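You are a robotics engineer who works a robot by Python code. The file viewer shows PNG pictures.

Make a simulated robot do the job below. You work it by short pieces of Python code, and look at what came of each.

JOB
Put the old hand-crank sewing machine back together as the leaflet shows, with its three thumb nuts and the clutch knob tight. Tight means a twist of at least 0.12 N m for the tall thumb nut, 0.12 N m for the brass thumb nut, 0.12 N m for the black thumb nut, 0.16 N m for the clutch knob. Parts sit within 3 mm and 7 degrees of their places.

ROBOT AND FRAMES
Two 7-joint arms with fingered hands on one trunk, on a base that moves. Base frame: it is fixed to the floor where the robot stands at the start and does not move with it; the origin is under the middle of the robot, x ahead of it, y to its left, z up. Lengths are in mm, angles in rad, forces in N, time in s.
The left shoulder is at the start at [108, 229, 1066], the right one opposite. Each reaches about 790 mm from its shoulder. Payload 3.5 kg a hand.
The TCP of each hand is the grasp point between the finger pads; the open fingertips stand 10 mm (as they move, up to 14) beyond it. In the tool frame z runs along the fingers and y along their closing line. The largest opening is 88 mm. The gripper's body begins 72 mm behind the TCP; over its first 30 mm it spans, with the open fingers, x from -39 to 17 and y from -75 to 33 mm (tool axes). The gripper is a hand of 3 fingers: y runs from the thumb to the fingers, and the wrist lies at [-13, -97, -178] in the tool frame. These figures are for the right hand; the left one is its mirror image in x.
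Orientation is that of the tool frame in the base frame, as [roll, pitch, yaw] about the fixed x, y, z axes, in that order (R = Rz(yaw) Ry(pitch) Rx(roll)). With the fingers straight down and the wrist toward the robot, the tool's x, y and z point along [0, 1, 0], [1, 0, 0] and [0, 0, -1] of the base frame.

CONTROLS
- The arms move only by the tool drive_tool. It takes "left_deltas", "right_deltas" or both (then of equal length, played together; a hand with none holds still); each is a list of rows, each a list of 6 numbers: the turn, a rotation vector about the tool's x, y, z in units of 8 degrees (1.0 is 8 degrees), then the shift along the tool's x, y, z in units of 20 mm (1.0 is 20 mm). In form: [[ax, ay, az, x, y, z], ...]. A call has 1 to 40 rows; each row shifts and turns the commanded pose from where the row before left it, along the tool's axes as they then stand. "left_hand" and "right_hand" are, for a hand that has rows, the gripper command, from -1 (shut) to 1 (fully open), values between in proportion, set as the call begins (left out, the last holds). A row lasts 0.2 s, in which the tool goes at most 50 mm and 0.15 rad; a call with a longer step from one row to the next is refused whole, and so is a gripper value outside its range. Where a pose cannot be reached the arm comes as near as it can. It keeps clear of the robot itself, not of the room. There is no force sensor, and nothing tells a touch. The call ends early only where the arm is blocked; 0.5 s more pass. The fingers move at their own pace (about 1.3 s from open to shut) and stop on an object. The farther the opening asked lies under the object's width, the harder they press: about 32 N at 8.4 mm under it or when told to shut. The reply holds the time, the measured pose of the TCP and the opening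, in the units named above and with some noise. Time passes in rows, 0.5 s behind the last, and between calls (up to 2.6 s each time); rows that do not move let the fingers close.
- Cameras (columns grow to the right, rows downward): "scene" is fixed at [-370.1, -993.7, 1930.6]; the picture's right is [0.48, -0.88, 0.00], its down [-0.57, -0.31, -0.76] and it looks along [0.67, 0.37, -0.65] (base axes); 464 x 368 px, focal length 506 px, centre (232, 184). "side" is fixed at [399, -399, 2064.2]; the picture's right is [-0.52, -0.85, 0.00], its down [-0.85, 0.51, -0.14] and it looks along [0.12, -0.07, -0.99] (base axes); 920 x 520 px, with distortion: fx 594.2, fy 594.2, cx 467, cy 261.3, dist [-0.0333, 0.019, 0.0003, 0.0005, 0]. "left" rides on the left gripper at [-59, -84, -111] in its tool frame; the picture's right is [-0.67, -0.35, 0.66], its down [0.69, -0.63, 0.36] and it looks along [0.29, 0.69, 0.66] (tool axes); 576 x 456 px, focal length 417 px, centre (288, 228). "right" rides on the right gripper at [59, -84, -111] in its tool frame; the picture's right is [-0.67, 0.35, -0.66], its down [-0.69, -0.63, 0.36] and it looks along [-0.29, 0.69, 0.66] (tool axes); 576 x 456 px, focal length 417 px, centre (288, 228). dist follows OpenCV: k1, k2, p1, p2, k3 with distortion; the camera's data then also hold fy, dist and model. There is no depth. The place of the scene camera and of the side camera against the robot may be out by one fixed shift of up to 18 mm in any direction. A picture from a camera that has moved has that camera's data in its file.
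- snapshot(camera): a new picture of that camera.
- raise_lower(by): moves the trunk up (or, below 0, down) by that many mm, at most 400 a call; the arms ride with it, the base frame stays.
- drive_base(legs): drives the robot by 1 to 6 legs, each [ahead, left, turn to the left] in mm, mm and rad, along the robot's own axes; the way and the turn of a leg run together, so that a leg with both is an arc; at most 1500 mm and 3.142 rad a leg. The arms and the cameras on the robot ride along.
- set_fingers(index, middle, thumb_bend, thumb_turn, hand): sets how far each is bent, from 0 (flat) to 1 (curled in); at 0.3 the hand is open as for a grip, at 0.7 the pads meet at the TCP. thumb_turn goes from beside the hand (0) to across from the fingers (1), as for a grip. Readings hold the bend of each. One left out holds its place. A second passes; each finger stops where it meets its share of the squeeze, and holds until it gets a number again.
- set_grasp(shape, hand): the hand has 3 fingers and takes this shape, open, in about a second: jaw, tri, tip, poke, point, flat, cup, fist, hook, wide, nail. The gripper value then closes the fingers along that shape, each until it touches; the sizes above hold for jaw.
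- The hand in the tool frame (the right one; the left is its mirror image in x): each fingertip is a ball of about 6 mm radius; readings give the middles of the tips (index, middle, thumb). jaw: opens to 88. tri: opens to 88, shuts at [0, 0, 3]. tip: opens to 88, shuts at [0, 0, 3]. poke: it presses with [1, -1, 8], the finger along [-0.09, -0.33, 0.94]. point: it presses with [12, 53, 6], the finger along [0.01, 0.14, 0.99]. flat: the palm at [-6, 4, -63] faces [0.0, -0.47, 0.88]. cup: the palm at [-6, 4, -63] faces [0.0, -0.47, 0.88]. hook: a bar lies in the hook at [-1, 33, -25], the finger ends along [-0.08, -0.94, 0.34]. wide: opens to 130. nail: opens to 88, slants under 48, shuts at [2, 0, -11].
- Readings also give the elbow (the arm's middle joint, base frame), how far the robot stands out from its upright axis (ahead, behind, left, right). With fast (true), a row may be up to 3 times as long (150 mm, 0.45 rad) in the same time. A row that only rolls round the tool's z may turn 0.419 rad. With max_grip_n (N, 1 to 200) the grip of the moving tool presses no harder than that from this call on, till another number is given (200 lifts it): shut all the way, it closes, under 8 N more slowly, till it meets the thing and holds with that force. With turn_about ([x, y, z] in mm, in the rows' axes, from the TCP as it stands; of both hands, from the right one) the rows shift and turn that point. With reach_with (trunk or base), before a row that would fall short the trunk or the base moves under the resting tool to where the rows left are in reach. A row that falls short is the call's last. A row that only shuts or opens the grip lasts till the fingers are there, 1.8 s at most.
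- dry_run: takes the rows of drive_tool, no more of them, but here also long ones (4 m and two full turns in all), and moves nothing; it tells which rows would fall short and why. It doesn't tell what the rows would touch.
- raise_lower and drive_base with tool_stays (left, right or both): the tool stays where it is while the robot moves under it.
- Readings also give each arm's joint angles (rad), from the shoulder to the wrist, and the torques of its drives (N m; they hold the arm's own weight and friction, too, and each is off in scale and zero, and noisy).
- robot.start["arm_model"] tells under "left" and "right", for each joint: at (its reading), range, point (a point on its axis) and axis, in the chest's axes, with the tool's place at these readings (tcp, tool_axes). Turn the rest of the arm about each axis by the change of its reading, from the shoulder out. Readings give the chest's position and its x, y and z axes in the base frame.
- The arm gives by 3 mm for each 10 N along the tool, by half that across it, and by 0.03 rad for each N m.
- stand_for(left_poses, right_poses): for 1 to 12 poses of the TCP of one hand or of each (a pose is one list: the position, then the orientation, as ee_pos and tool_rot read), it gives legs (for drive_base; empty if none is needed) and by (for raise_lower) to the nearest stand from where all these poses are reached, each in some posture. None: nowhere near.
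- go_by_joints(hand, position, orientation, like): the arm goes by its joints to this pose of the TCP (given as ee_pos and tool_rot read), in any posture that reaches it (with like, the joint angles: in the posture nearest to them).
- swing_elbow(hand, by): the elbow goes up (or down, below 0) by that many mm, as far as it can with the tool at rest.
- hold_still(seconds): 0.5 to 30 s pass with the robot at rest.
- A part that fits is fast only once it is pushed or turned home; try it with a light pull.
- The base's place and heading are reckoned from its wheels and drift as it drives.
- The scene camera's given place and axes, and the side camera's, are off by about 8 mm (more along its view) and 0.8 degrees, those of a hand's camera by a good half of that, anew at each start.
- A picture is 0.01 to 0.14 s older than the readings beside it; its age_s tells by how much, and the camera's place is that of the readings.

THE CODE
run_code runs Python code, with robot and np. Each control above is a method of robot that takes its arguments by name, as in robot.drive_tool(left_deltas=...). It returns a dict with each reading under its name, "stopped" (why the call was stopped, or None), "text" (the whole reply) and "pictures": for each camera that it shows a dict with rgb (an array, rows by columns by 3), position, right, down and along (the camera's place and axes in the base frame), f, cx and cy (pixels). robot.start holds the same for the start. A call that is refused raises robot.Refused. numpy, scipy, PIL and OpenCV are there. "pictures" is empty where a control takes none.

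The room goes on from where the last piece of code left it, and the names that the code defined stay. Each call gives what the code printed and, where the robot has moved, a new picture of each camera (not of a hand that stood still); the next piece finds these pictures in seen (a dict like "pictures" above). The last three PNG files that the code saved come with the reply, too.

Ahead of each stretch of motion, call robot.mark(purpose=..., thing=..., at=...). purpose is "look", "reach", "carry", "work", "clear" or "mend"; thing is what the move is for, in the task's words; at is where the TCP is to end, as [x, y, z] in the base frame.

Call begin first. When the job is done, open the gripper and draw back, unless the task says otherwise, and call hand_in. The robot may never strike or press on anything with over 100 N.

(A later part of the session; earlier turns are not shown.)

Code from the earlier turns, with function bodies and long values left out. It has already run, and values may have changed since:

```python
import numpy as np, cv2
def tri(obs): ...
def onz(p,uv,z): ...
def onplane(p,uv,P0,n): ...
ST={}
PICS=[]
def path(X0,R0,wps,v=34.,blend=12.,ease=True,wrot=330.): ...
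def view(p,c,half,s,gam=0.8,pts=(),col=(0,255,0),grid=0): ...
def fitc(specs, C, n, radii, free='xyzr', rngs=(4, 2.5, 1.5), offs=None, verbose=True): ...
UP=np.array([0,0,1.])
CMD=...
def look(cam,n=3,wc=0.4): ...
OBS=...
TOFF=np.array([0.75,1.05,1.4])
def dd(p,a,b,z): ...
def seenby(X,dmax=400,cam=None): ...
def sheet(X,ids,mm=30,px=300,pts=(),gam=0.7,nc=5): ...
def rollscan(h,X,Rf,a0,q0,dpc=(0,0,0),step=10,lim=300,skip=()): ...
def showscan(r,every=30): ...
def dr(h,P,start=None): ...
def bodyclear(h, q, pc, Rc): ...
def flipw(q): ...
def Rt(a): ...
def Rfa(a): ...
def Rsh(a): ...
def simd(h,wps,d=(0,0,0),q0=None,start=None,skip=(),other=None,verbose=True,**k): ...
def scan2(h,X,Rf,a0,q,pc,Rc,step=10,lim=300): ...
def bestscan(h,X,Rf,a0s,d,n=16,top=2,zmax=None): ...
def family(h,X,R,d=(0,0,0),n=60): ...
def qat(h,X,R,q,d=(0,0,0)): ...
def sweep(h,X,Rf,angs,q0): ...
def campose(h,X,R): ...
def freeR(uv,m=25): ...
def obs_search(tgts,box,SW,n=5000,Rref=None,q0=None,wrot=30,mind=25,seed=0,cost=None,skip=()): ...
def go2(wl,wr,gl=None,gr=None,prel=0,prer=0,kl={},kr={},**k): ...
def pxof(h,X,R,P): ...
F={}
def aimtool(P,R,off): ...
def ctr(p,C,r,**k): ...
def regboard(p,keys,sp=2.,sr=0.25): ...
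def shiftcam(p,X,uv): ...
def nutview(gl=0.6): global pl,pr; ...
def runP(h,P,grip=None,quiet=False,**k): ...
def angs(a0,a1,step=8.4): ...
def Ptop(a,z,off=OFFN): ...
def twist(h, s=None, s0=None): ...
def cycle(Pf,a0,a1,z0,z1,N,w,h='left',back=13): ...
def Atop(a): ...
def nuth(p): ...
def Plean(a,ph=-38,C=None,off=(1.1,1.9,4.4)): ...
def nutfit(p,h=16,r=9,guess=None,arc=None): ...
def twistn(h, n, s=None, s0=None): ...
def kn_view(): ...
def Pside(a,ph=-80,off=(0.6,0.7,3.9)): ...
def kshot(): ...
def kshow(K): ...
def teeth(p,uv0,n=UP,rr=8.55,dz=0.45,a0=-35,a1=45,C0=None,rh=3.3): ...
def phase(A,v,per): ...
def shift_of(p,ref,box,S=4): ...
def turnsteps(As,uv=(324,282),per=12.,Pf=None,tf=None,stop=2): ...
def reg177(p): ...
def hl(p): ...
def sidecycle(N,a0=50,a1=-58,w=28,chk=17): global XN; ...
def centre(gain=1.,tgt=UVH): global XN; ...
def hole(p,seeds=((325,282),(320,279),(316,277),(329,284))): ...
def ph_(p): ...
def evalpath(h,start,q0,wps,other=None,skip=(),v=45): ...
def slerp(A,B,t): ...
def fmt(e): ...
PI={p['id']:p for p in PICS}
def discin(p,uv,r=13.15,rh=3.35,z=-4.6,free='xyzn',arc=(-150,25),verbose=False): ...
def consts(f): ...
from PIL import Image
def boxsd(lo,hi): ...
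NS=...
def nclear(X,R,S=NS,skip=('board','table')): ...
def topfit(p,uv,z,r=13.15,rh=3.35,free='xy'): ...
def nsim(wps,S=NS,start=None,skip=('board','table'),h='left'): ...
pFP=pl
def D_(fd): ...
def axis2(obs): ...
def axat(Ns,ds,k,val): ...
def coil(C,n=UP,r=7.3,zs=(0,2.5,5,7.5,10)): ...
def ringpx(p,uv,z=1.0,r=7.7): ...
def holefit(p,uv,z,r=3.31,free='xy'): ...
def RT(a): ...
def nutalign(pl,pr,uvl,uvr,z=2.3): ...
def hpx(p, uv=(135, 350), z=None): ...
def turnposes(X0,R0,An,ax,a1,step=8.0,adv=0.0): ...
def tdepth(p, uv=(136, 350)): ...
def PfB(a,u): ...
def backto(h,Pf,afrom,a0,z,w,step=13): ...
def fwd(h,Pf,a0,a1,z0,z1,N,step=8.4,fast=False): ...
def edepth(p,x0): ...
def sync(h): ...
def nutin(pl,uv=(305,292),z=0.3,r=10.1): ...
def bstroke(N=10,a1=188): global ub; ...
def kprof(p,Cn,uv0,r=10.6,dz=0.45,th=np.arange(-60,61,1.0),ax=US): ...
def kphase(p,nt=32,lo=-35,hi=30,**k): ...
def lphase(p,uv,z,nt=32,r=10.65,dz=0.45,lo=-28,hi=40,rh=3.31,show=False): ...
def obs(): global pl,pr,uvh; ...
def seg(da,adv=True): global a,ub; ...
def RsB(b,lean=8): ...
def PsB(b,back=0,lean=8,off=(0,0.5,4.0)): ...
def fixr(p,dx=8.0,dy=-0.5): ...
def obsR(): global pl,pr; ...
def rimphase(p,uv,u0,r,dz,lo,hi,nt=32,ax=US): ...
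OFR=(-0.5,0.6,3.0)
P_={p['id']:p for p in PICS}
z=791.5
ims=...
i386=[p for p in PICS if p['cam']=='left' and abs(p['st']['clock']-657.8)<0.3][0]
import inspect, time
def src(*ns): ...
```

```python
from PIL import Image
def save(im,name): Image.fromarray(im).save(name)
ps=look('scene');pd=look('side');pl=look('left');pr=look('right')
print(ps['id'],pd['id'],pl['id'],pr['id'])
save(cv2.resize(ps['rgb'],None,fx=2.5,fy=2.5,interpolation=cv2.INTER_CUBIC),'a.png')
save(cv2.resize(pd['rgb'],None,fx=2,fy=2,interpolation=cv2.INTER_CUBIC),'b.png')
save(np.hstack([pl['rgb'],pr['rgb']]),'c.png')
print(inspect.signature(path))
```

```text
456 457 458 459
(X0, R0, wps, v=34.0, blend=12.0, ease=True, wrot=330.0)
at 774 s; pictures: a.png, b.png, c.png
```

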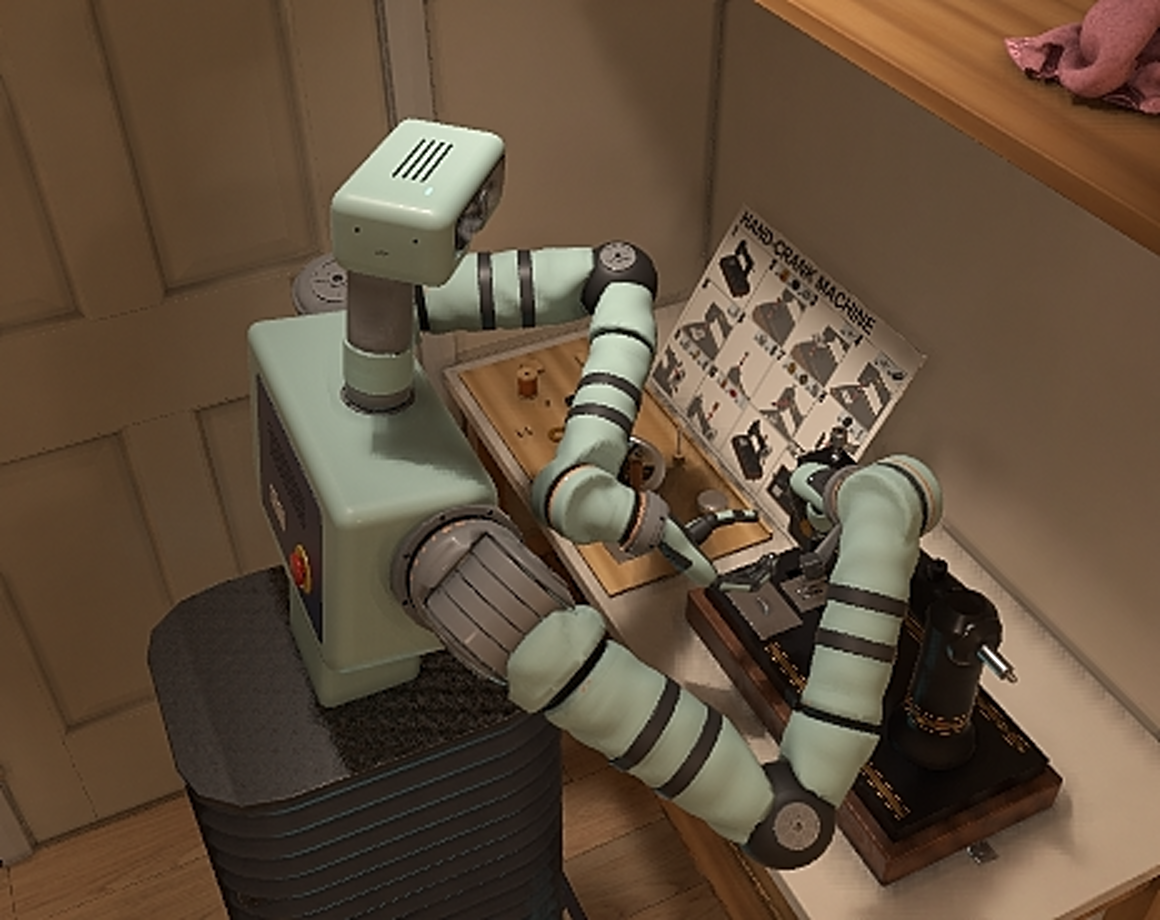

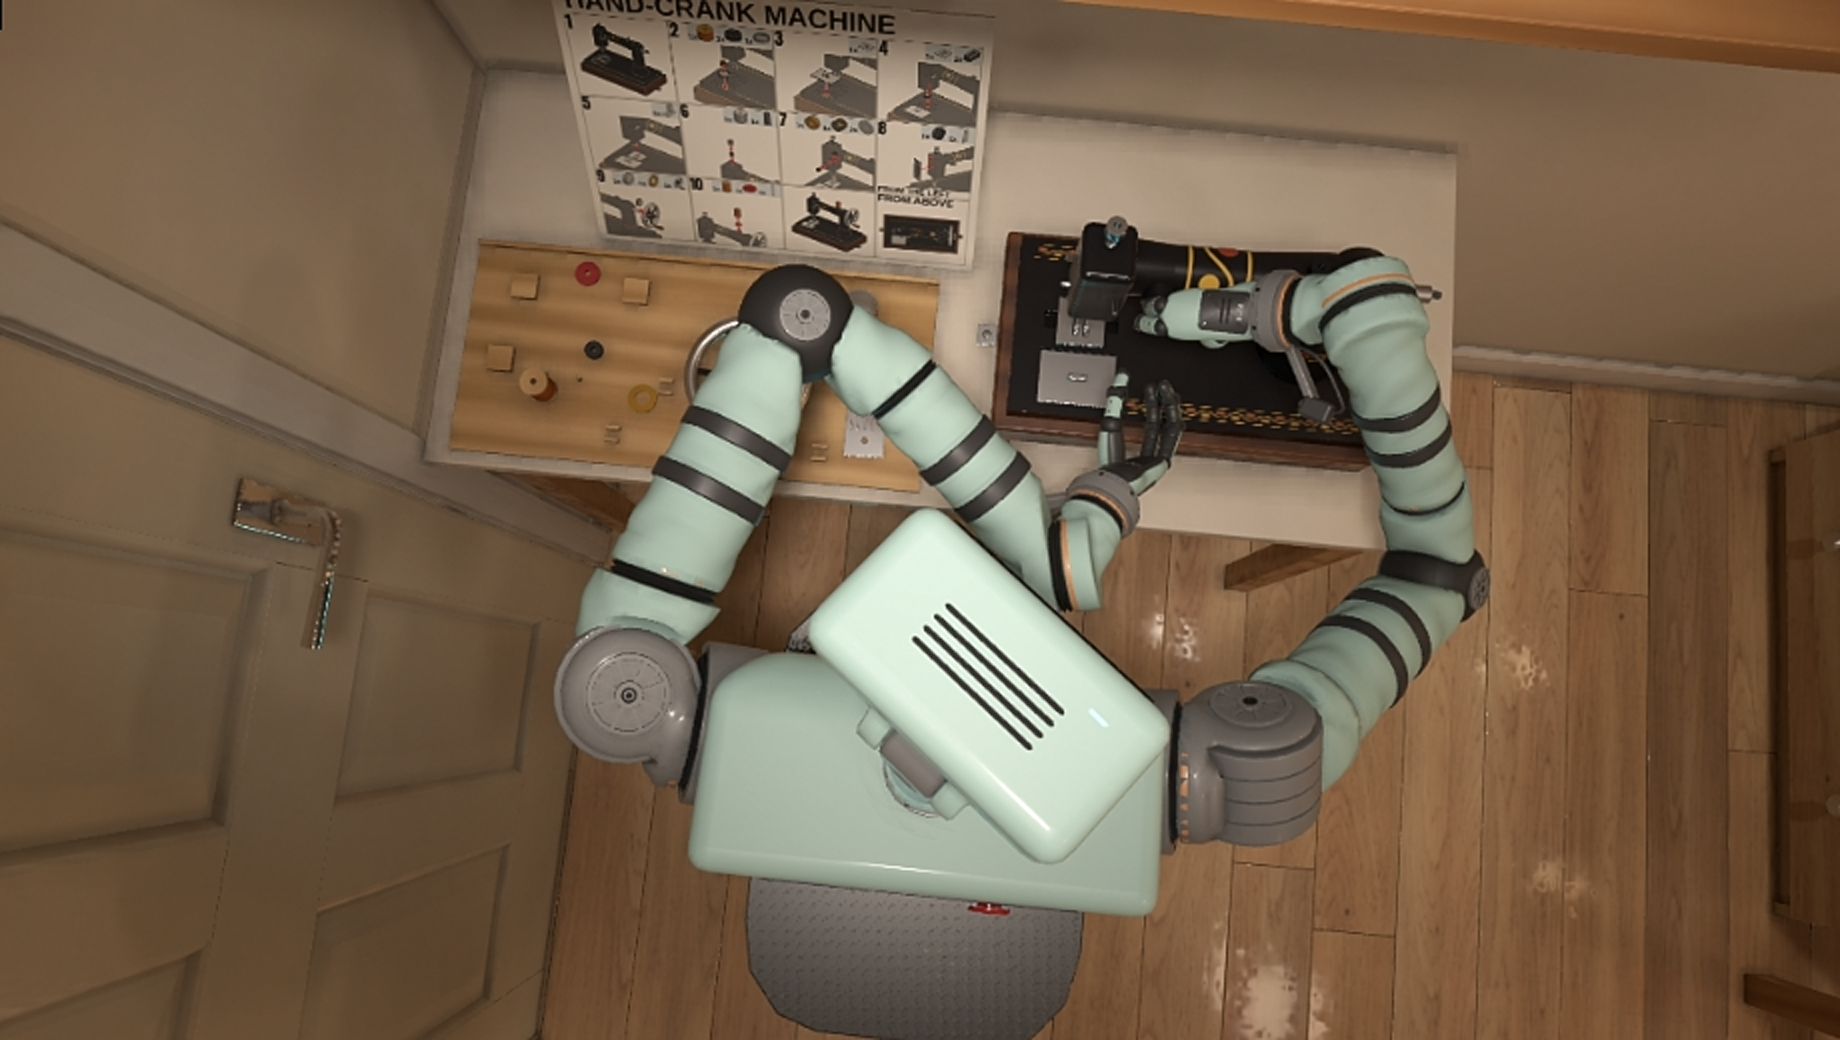

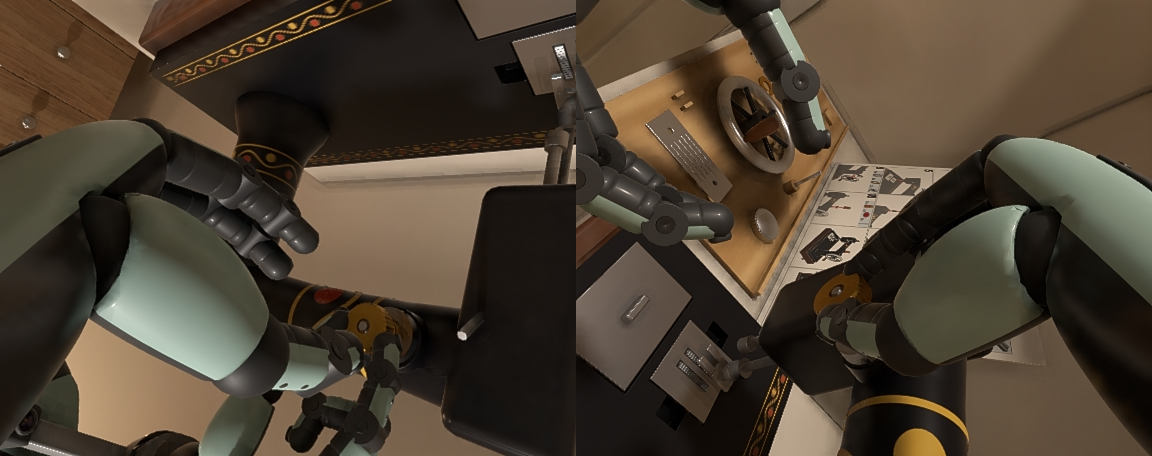

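```python
print(seenby([944,-178,1034.5],dmax=450))
print(seenby([847,4,790],dmax=260))
lf=[1100,120,900]
ims=[]
for i in (189,199):
    p=PI[i]; print(i,p['cam'],p['position'].round()); ims.append(cv2.resize((255*(p['rgb']/255.)**0.6).astype(np.uint8),None,fx=1.6,fy=1.6,interpolation=cv2.INTER_CUBIC))
save(np.hstack(ims),'a.png')
```

```text
[(0, [491, 305], 373), (166, [242, 409], 297), (168, [155, 250], 297), (170, [458, 432], 210), (171, [155, 250], 298), (172, [430, 420], 198), (173, [155, 250], 298), (174, [400, 416], 174), (175, [155, 250], 298), (177, [155, 250], 297), (179, [339, 348], 232), (180, [154, 250], 298), (181, [334, 352], 224), (182, [154, 250], 298), (183, [325, 349], 220), (184, [154, 250], 298), (185, [323, 349], 219), (186, [154, 250], 298), (187, [322, 348], 218), (188, [154, 250], 298), (189, [485, 353], 180), (190, [154, 250], 298), (191, [486, 350], 180), (192, [154, 250], 298), (193, [486, 350], 180), (194, [154, 250], 298), (195, [487, 353], 180), (196, [154, 250], 298), (197, [482, 350], 180), (198, [155, 251], 298), (199, [486, 349], 180), (200, [155, 250], 298), (201, [490, 352], 175), (202, [154, 249], 298), (203, [230, 398], 195), (204, [154, 250], 297), (205, [154, 250], 297), (206, [154, 250], 297), (207, [154, 250], 297), (208, [242, 423], 189), (209, [154, 250], 297), (210, [145, 378], 162), (211, [155, 250], 298), (212, [140, 378], 163), (213, [155, 250], 298), (214, [141, 386], 161), (215, [155, 250], 298), (216, [142, 398], 159), (217, [155, 250], 298), (218, [146, 407], 158), (219, [154, 250], 298), (220, [150, 418], 156), (221, [154, 250], 297), (222, [158, 430], 155), (223, [154, 250], 298), (224, [167, 442], 154), (225, [154, 250], 299), (227, [154, 250], 299), (229, [154, 250], 298), (231, [155, 250], 298), (233, [156, 250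], 298), (235, [156, 250], 298), (237, [156, 250], 298), (238, [140, 368], 164), (239, [139, 368], 164), (240, [155, 250], 298), (241, [141, 399], 158), (242, [155, 250], 298), (243, [156, 428], 154), (244, [155, 250], 298), (246, [155, 249], 298), (248, [154, 249], 298), (250, [154, 249], 298), (251, [138, 368], 164), (253, [155, 250], 298), (255, [155, 250], 298), (256, [139, 367], 164), (258, [154, 250], 298), (260, [154, 250], 298), (261, [139, 370], 163), (263, [154, 249], 298), (265, [154, 249], 298), (266, [140, 366], 163), (268, [155, 250], 298), (270, [155, 250], 298), (271, [150, 321], 178), (273, [154, 251], 299), (275, [154, 250], 298), (276, [143, 356], 165), (277, [134, 355], 166), (278, [154, 250], 297), (279, [130, 365], 163), (280, [154, 250], 298), (281, [129, 374], 160), (282, [154, 250], 298), (283, [129, 376], 160), (284, [153, 250], 298), (285, [133, 386], 159), (286, [153, 250], 298), (287, [134, 397], 157), (288, [154, 250], 298), (289, [137, 407], 155), (290, [153, 250], 298), (291, [140, 419], 153), (292, [153, 250], 298), (293, [138, 428], 152), (294, [153, 249], 299), (295, [137, 382], 161), (296, [139, 378], 160), (297, [155, 250], 297), (298, [147, 389], 159), (299, [155, 251], 297), (300, [151, 401], 157), (301, [155, 251], 297), (302, [155, 410], 156), (303, [155, 251], 297), (305, [156, 251], 297), (312, [155, 250], 297), (329, [154, 250], 298), (331, [154, 250], 298), (333, [154, 250], 298), (335, [154, 250], 298), (336, [154, 250], 298), (337, [154, 250], 297), (346, [155, 250], 298), (348, [154, 250], 298), (350, [154, 250], 298), (352, [154, 250], 298), (354, [155, 250], 297), (368, [155, 250], 298), (370, [155, 250], 298), (372, [155, 250], 298), (374, [155, 250], 298), (375, [155, 250], 298), (377, [155, 251], 297), (381, [155, 250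], 298), (383, [155, 250], 298), (385, [155, 250], 298), (387, [155, 250], 298), (389, [155, 250], 298), (390, [482, 155], 209), (391, [155, 250], 298), (392, [482, 156], 210), (393, [155, 250], 298), (394, [253, 396], 244), (395, [155, 250], 298), (396, [250, 387], 245), (397, [155, 250], 298), (398, [249, 380], 245), (399, [155, 250], 298), (400, [248, 375], 246), (401, [155, 250], 298), (402, [249, 377], 245), (403, [155, 250], 298), (404, [248, 375], 246), (405, [155, 250], 298), (406, [246, 383], 243), (407, [156, 249], 298), (408, [244, 379], 243), (409, [156, 249], 298), (410, [245, 380], 243), (411, [155, 249], 298), (412, [247, 393], 241), (413, [156, 250], 297), (414, [247, 403], 239), (415, [155, 250], 297), (416, [250, 416], 238), (417, [155, 249], 297), (418, [253, 428], 235), (419, [155, 249], 298), (421, [156, 249], 297), (423, [155, 250], 298), (425, [153, 250], 299), (427, [154, 250], 298), (428, [564, 176], 189), (429, [154, 249], 297), (430, [553, 167], 191), (431, [154, 249], 298), (432, [539, 162], 193), (433, [154, 250], 298), (435, [358, 252], 256), (437, [396, 240], 241), (439, [396, 240], 241), (441, [387, 241], 244), (443, [378, 242], 247), (445, [364, 245], 251), (447, [354, 248], 254), (449, [385, 241], 244), (451, [374, 243], 247), (453, [362, 245], 251), (455, [351, 248], 254), (459, [351, 248], 254)]
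[(318, [561, 428], 148), (319, [516, 404], 110), (320, [514, 400], 105), (321, [542, 408], 128), (322, [353, 178], 178), (323, [311, 135], 183), (324, [316, 149], 191), (325, [316, 149], 191), (326, [348, 176], 208), (327, [347, 175], 208), (342, [311, 135], 184), (343, [315, 152], 190), (344, [356, 211], 193), (358, [425, 17], 253), (359, [425, 17], 253), (366, [445, 24], 247)]
189 left [ 944. -117. 1204.]
199 left [ 946. -117. 1204.]
at 774 s; pictures: a.png
```

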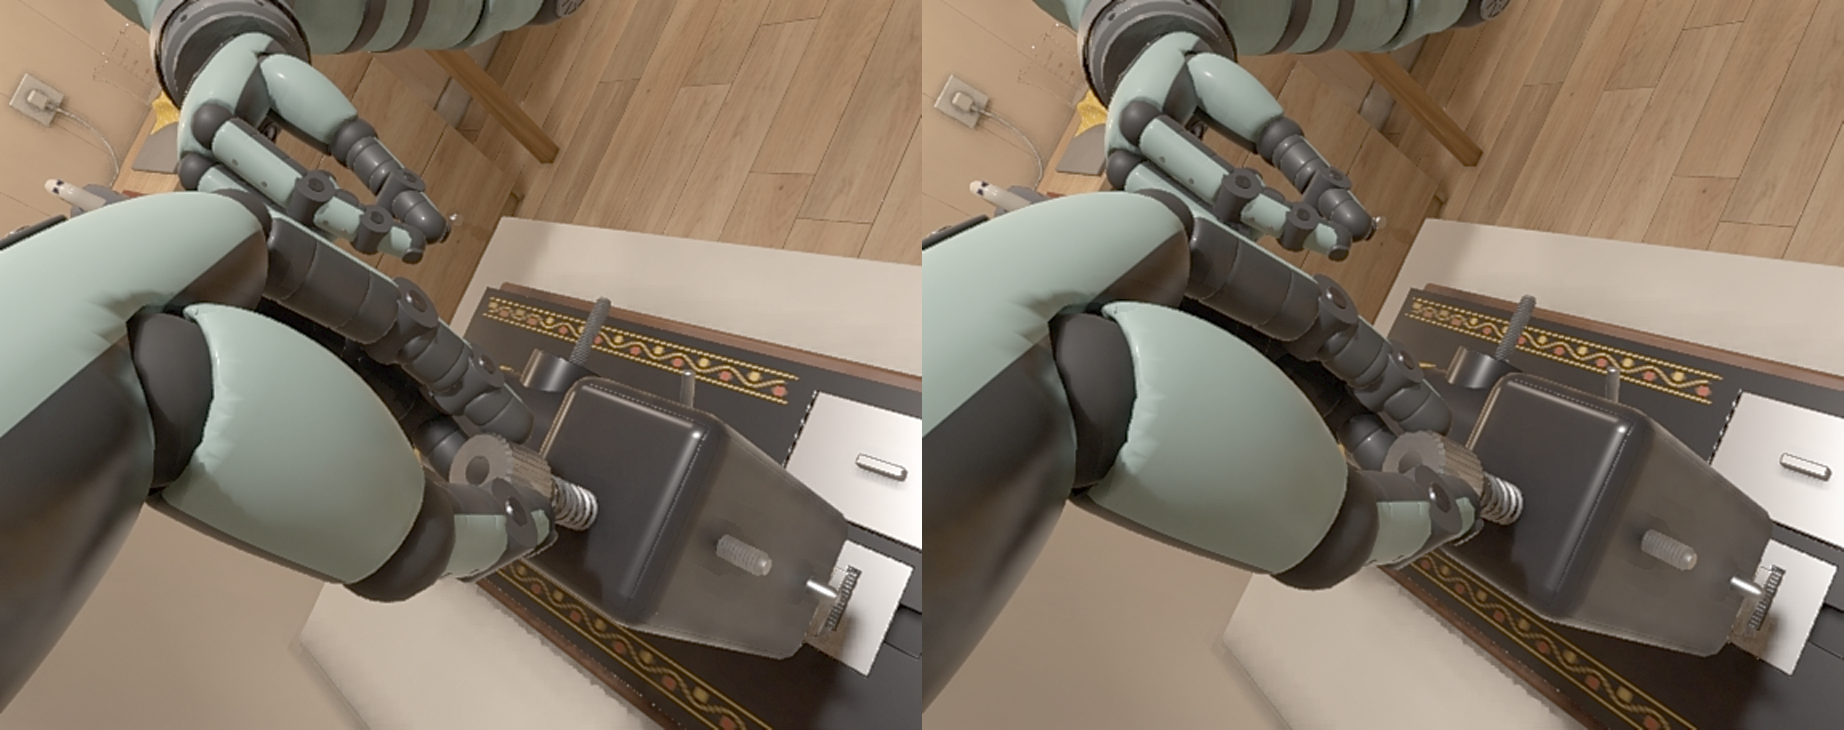

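```python
save(sheet(np.array([847,4,790.]),[322,323,324,326,342,344],mm=75,px=620,nc=3,gam=0.7),'a.png')
save(sheet(np.array([944,-185,1000.]),[0,189,179,428,390,203],mm=70,px=620,nc=3,gam=0.5),'b.png')
```

```text
Traceback (most recent call last):
  File "code407", line 1, in <module>
    save(sheet(np.array([847,4,790.]),[322,323,324,326,342,344],mm=75,px=620,nc=3,gam=0.7),'a.png')
         ~~~~~^^^^^^^^^^^^^^^^^^^^^^^^^^^^^^^^^^^^^^^^^^^^^^^^^^^^^^^^^^^^^^^^^^^^^^^^^^^^
  File "code220", line 17, in sheet
    p=PI[i];c=proj(p,np.array(X,float)).ravel();d=np.linalg.norm(p['position']-X);half=max(6,int(mm*p['f']/d));im=view(p,c,half,px/2/half,gam=gam,pts=pts)
      ~~^^^
KeyError: 322
at 774 s; pictures: none, as the robot has not moved
```

```python
PI={p['id']:p for p in PICS}
save(sheet(np.array([847,4,790.]),[322,323,324,326,342,344],mm=75,px=620,nc=3,gam=0.7),'a.png')
save(sheet(np.array([944,-185,1000.]),[0,189,179,428,390,203],mm=70,px=620,nc=3,gam=0.5),'b.png')
```

```text
at 774 s; pictures: a.png, b.png
```

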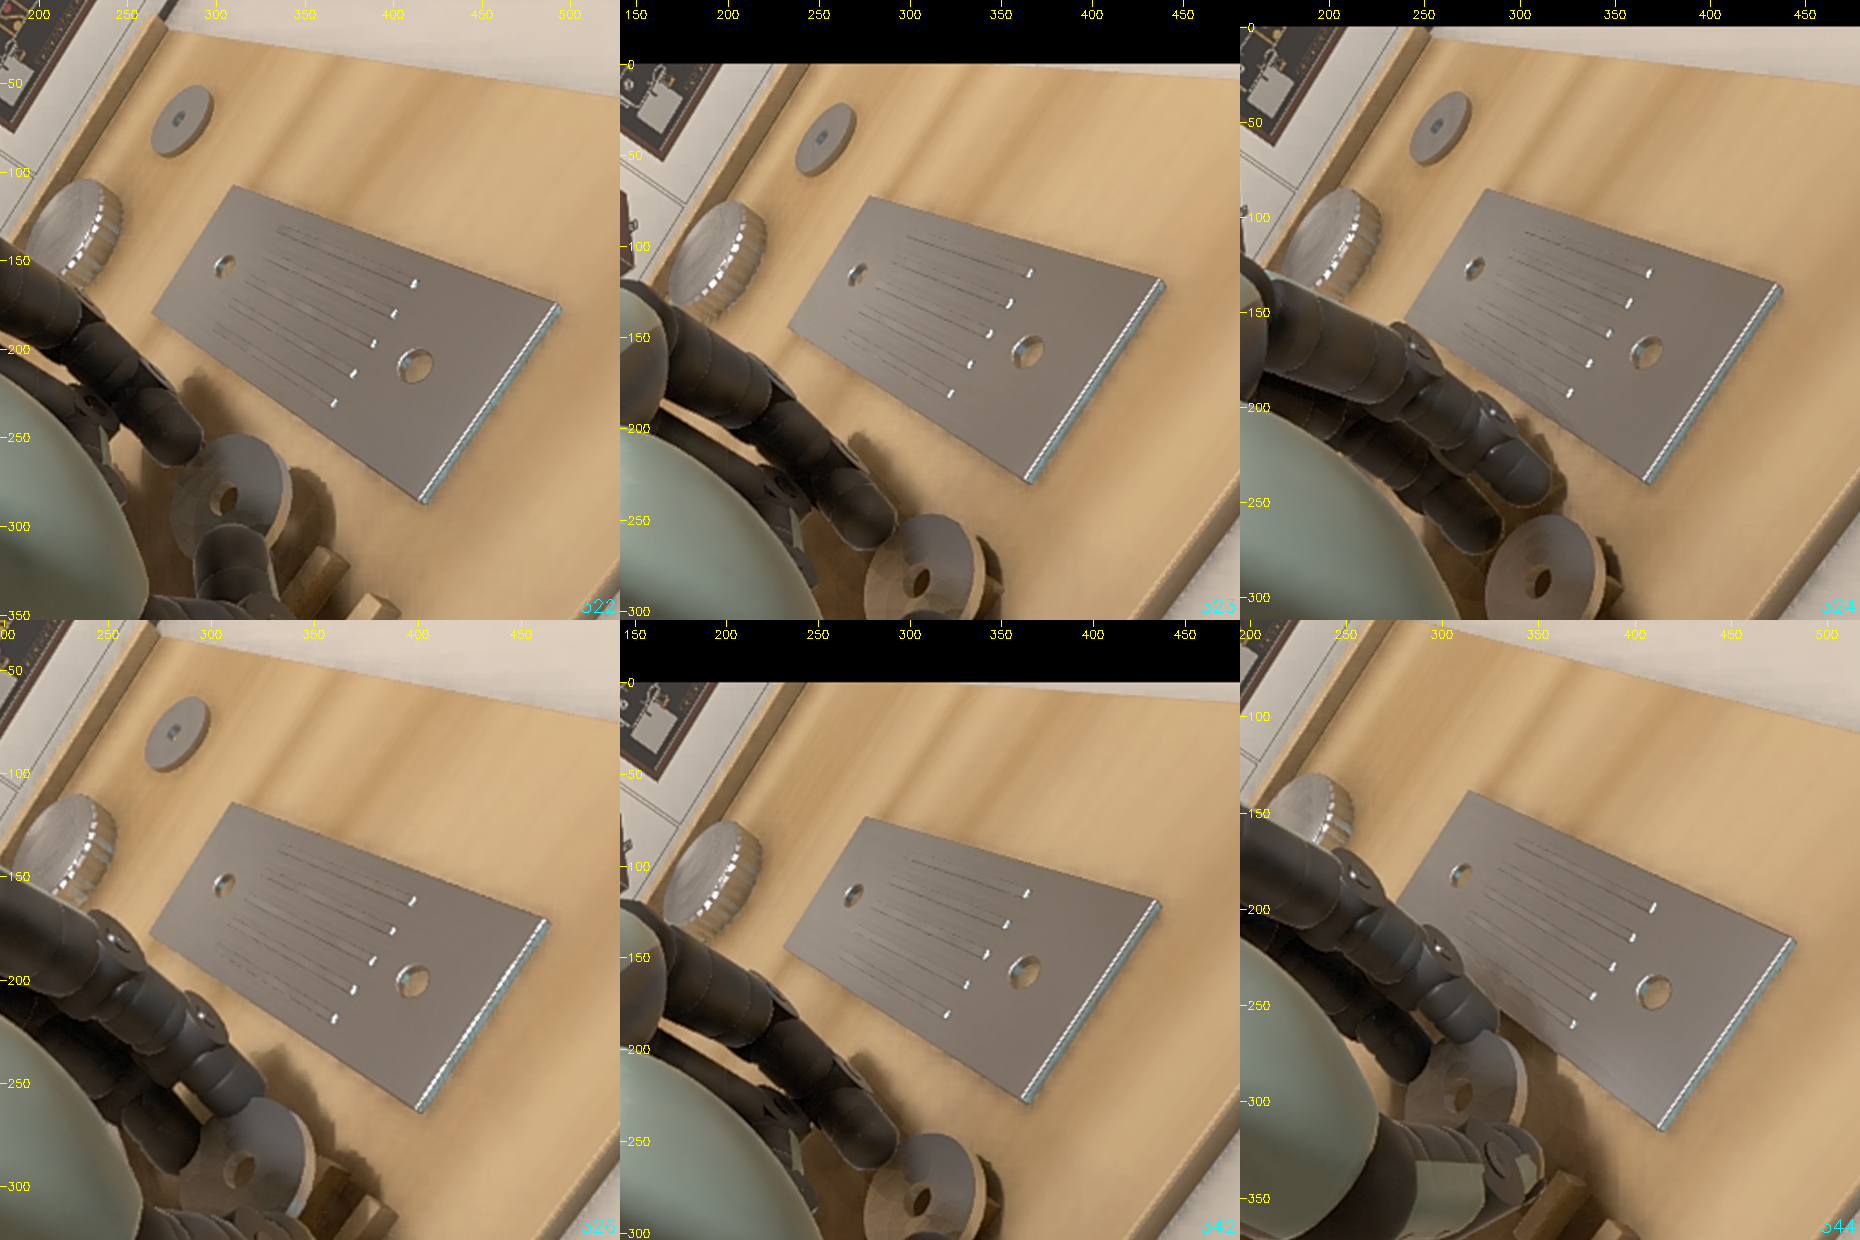

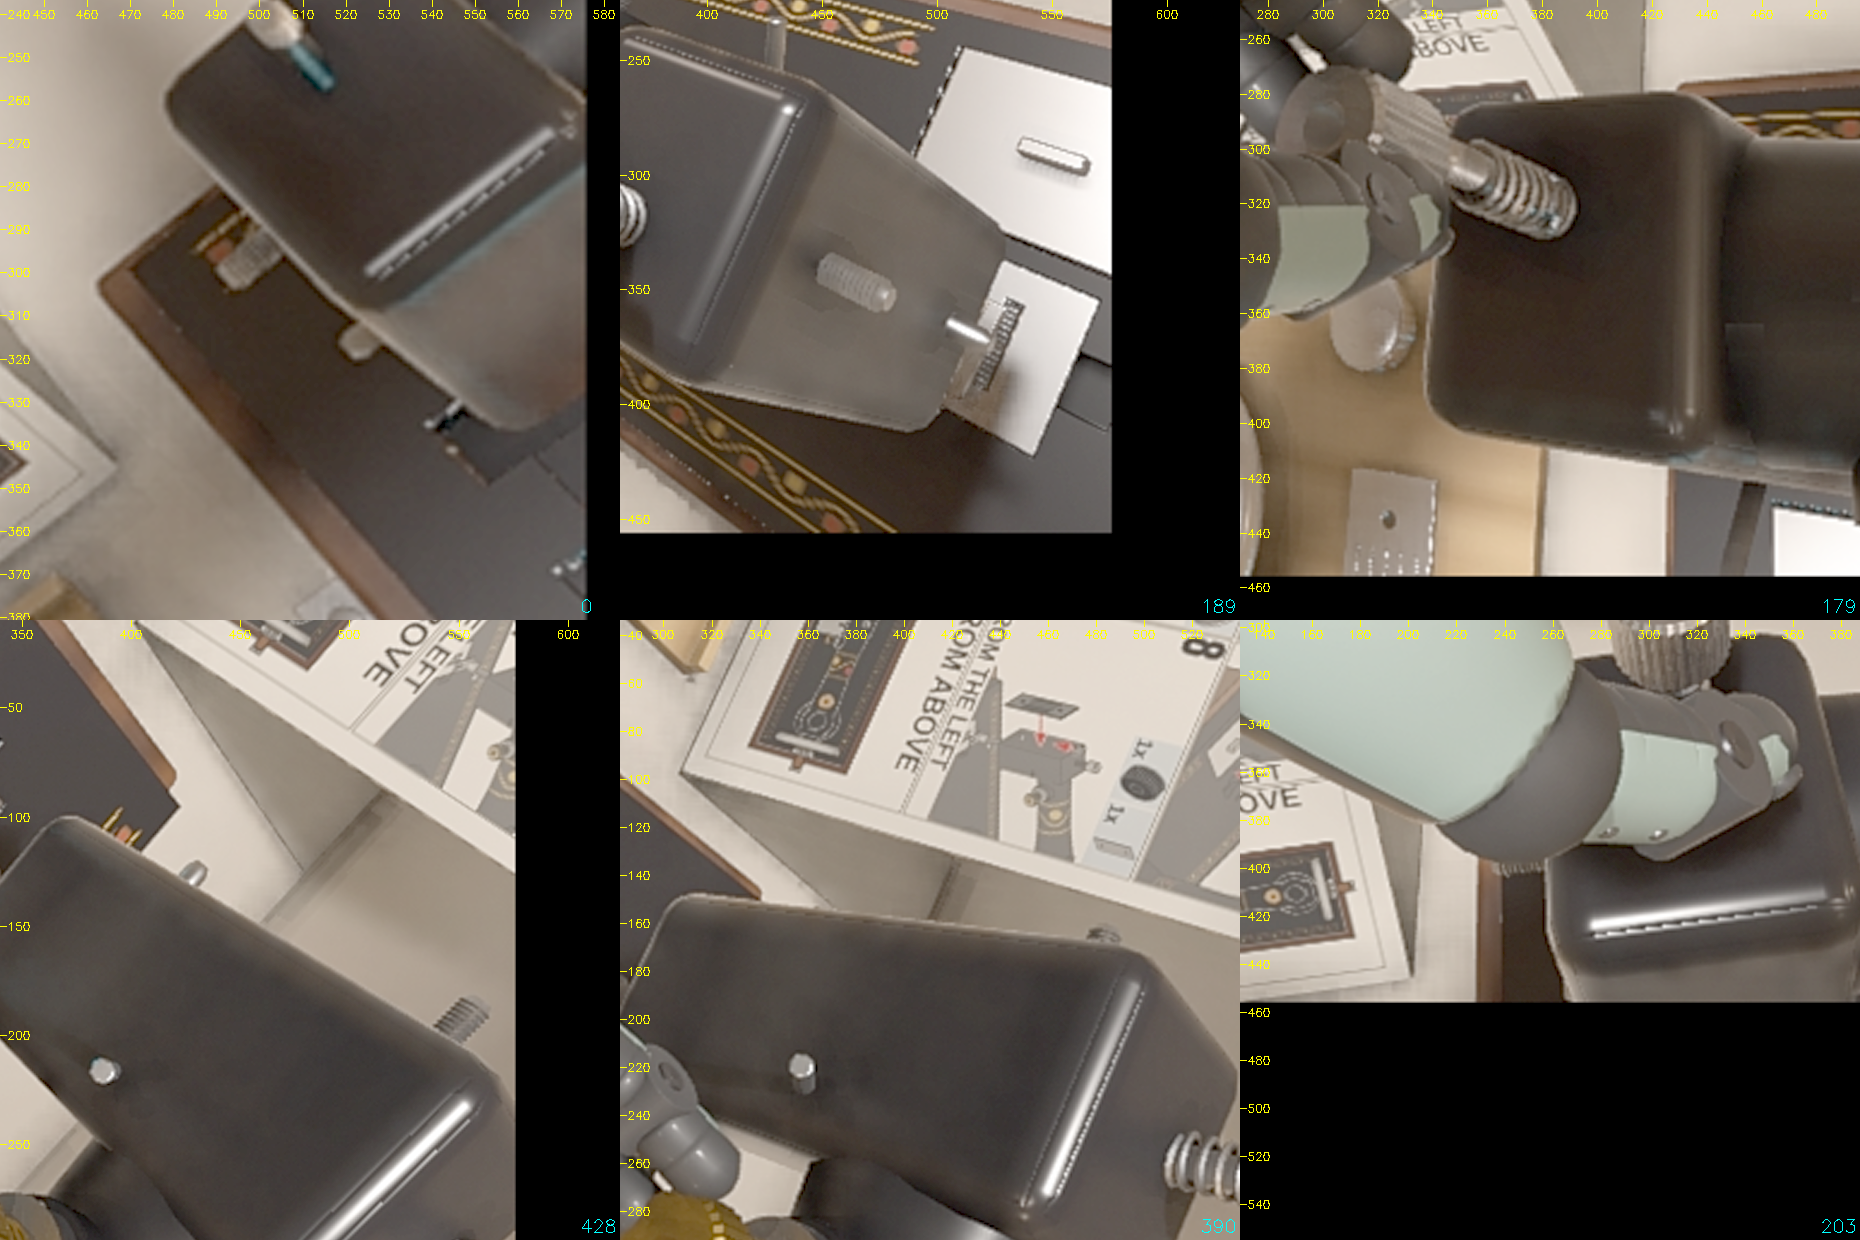

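```python
ims=[]
for i,cs in ((189,[(468,348),(514,367)]),(428,[(552,192),(428,128)]),(432,[(528,180),(403,115)])):
    p=PI[i]; print(i,p['cam'],p['position'].round(1))
    for c in cs: ims.append(view(p,c,30,10,gam=0.55))
save(np.vstack([np.hstack(ims[0::2]),np.hstack(ims[1::2])]),'a.png')
```

```text
189 left [ 944.2 -117.3 1204.1]
428 left [ 779.1 -222.5 1116. ]
432 left [ 779.4 -233.2 1120.7]
at 774 s; pictures: a.png
```

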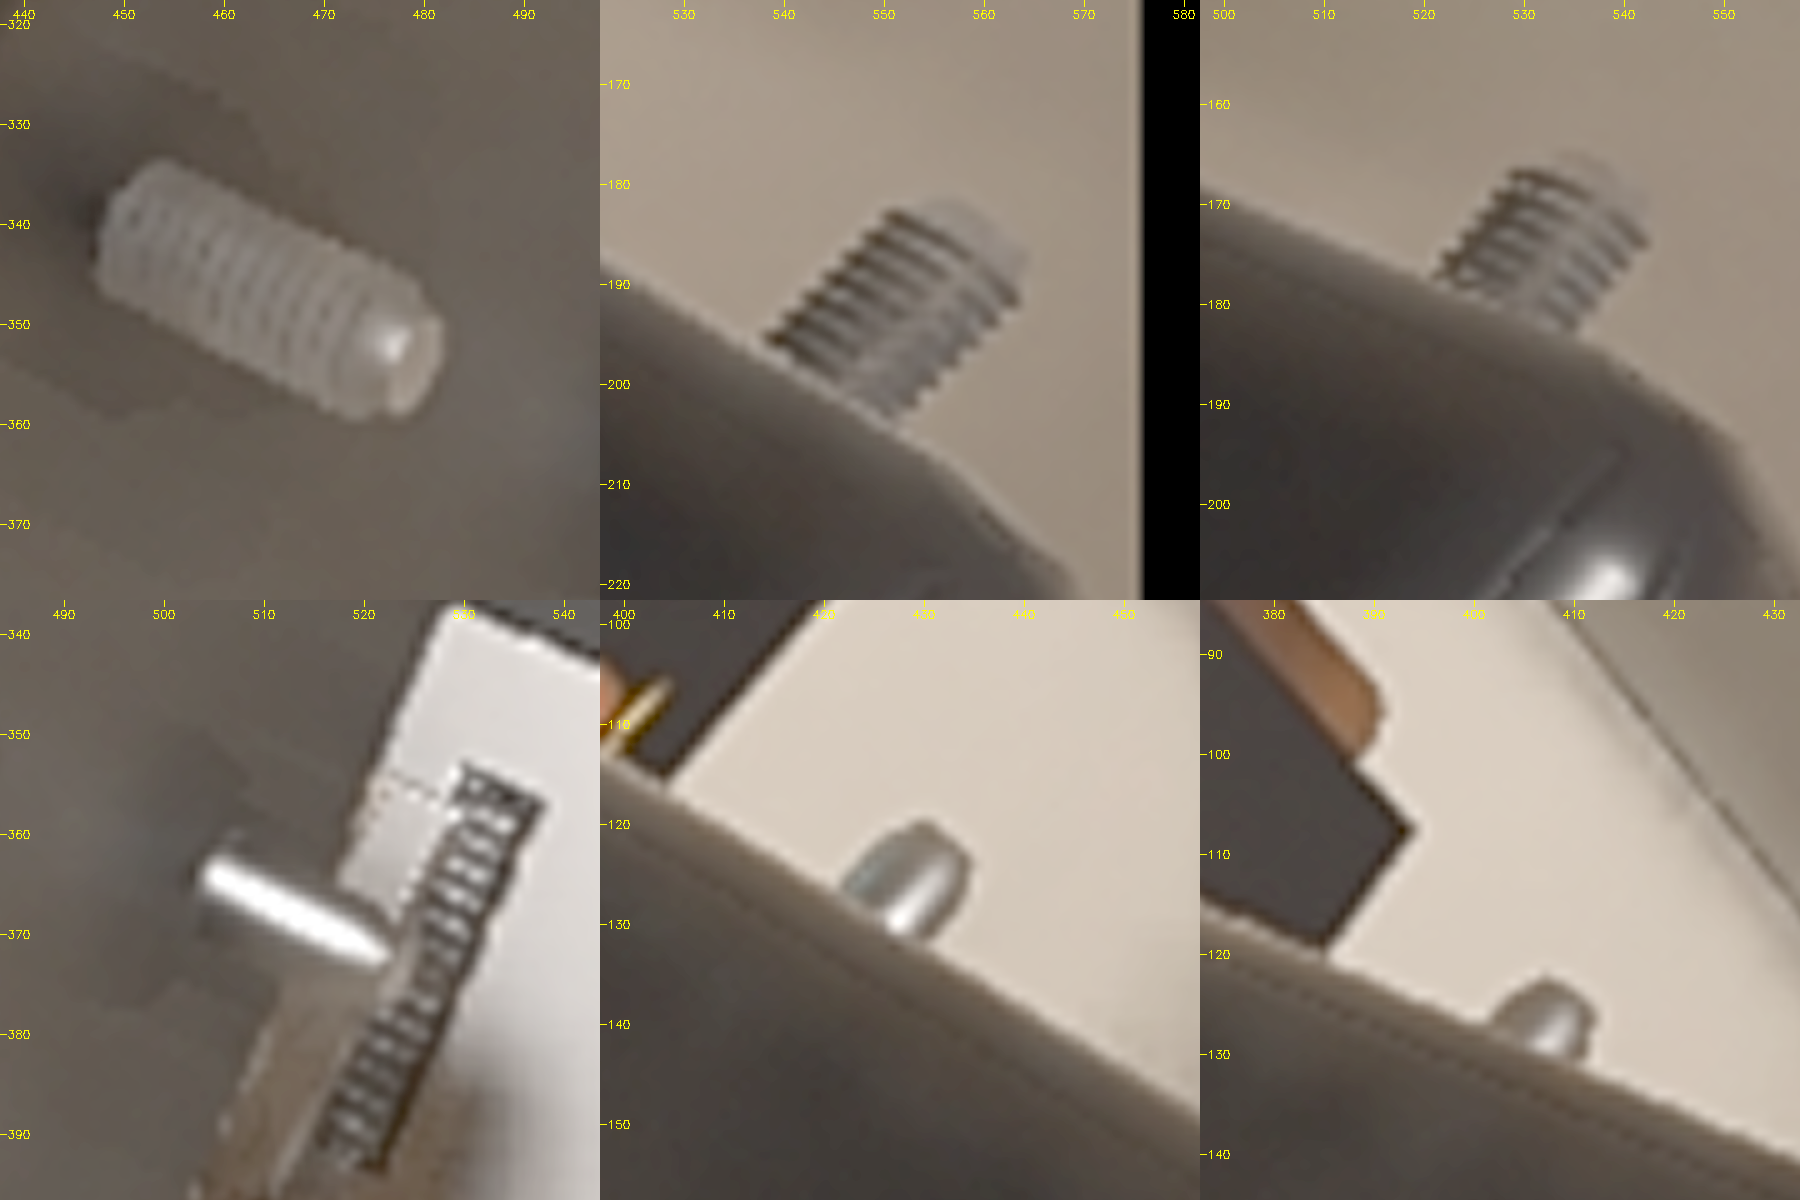

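```python
print(tri([(PI[189],(479.3,354)),(PI[428],(560.2,184.6)),(PI[432],(538.5,168))]))
print(tri([(PI[189],(523.5,372.5)),(PI[428],(432.3,122)),(PI[432],(409.5,124.5))]))
print(onplane(PI[189],(451.5,340.5),np.array([0,0,1036.]),UP), onplane(PI[189],(505,364),np.array([0,0,966.]),UP))
# face plate dims
p=PI[323]
for uv in [(283,72),(438,118),(369,229),(238,144)]:
    print(onz(p,uv,791).round(1))
save(np.hstack([view(PI[323],(335,150),(115,90),4.2,gam=0.7),view(PI[322],(380,205),(125,100),3.78,gam=0.7)[:756]]),'a.png')
```

```text
(array([ 945.47, -180.13, 1034.97]), array([0.58, 0.76, 0.4 ]))
(array([ 944.66, -183.35,  965.43]), array([0.44, 0.68, 0.38]))
[ 945.22 -190.67 1036.  ] [ 944.63 -191.78  966.  ]
[894.9 -18.1 791. ]
[793.8 -18.9 791. ]
[790.8  23.5 791. ]
[893.8  24.8 791. ]
at 774 s; pictures: a.png
```

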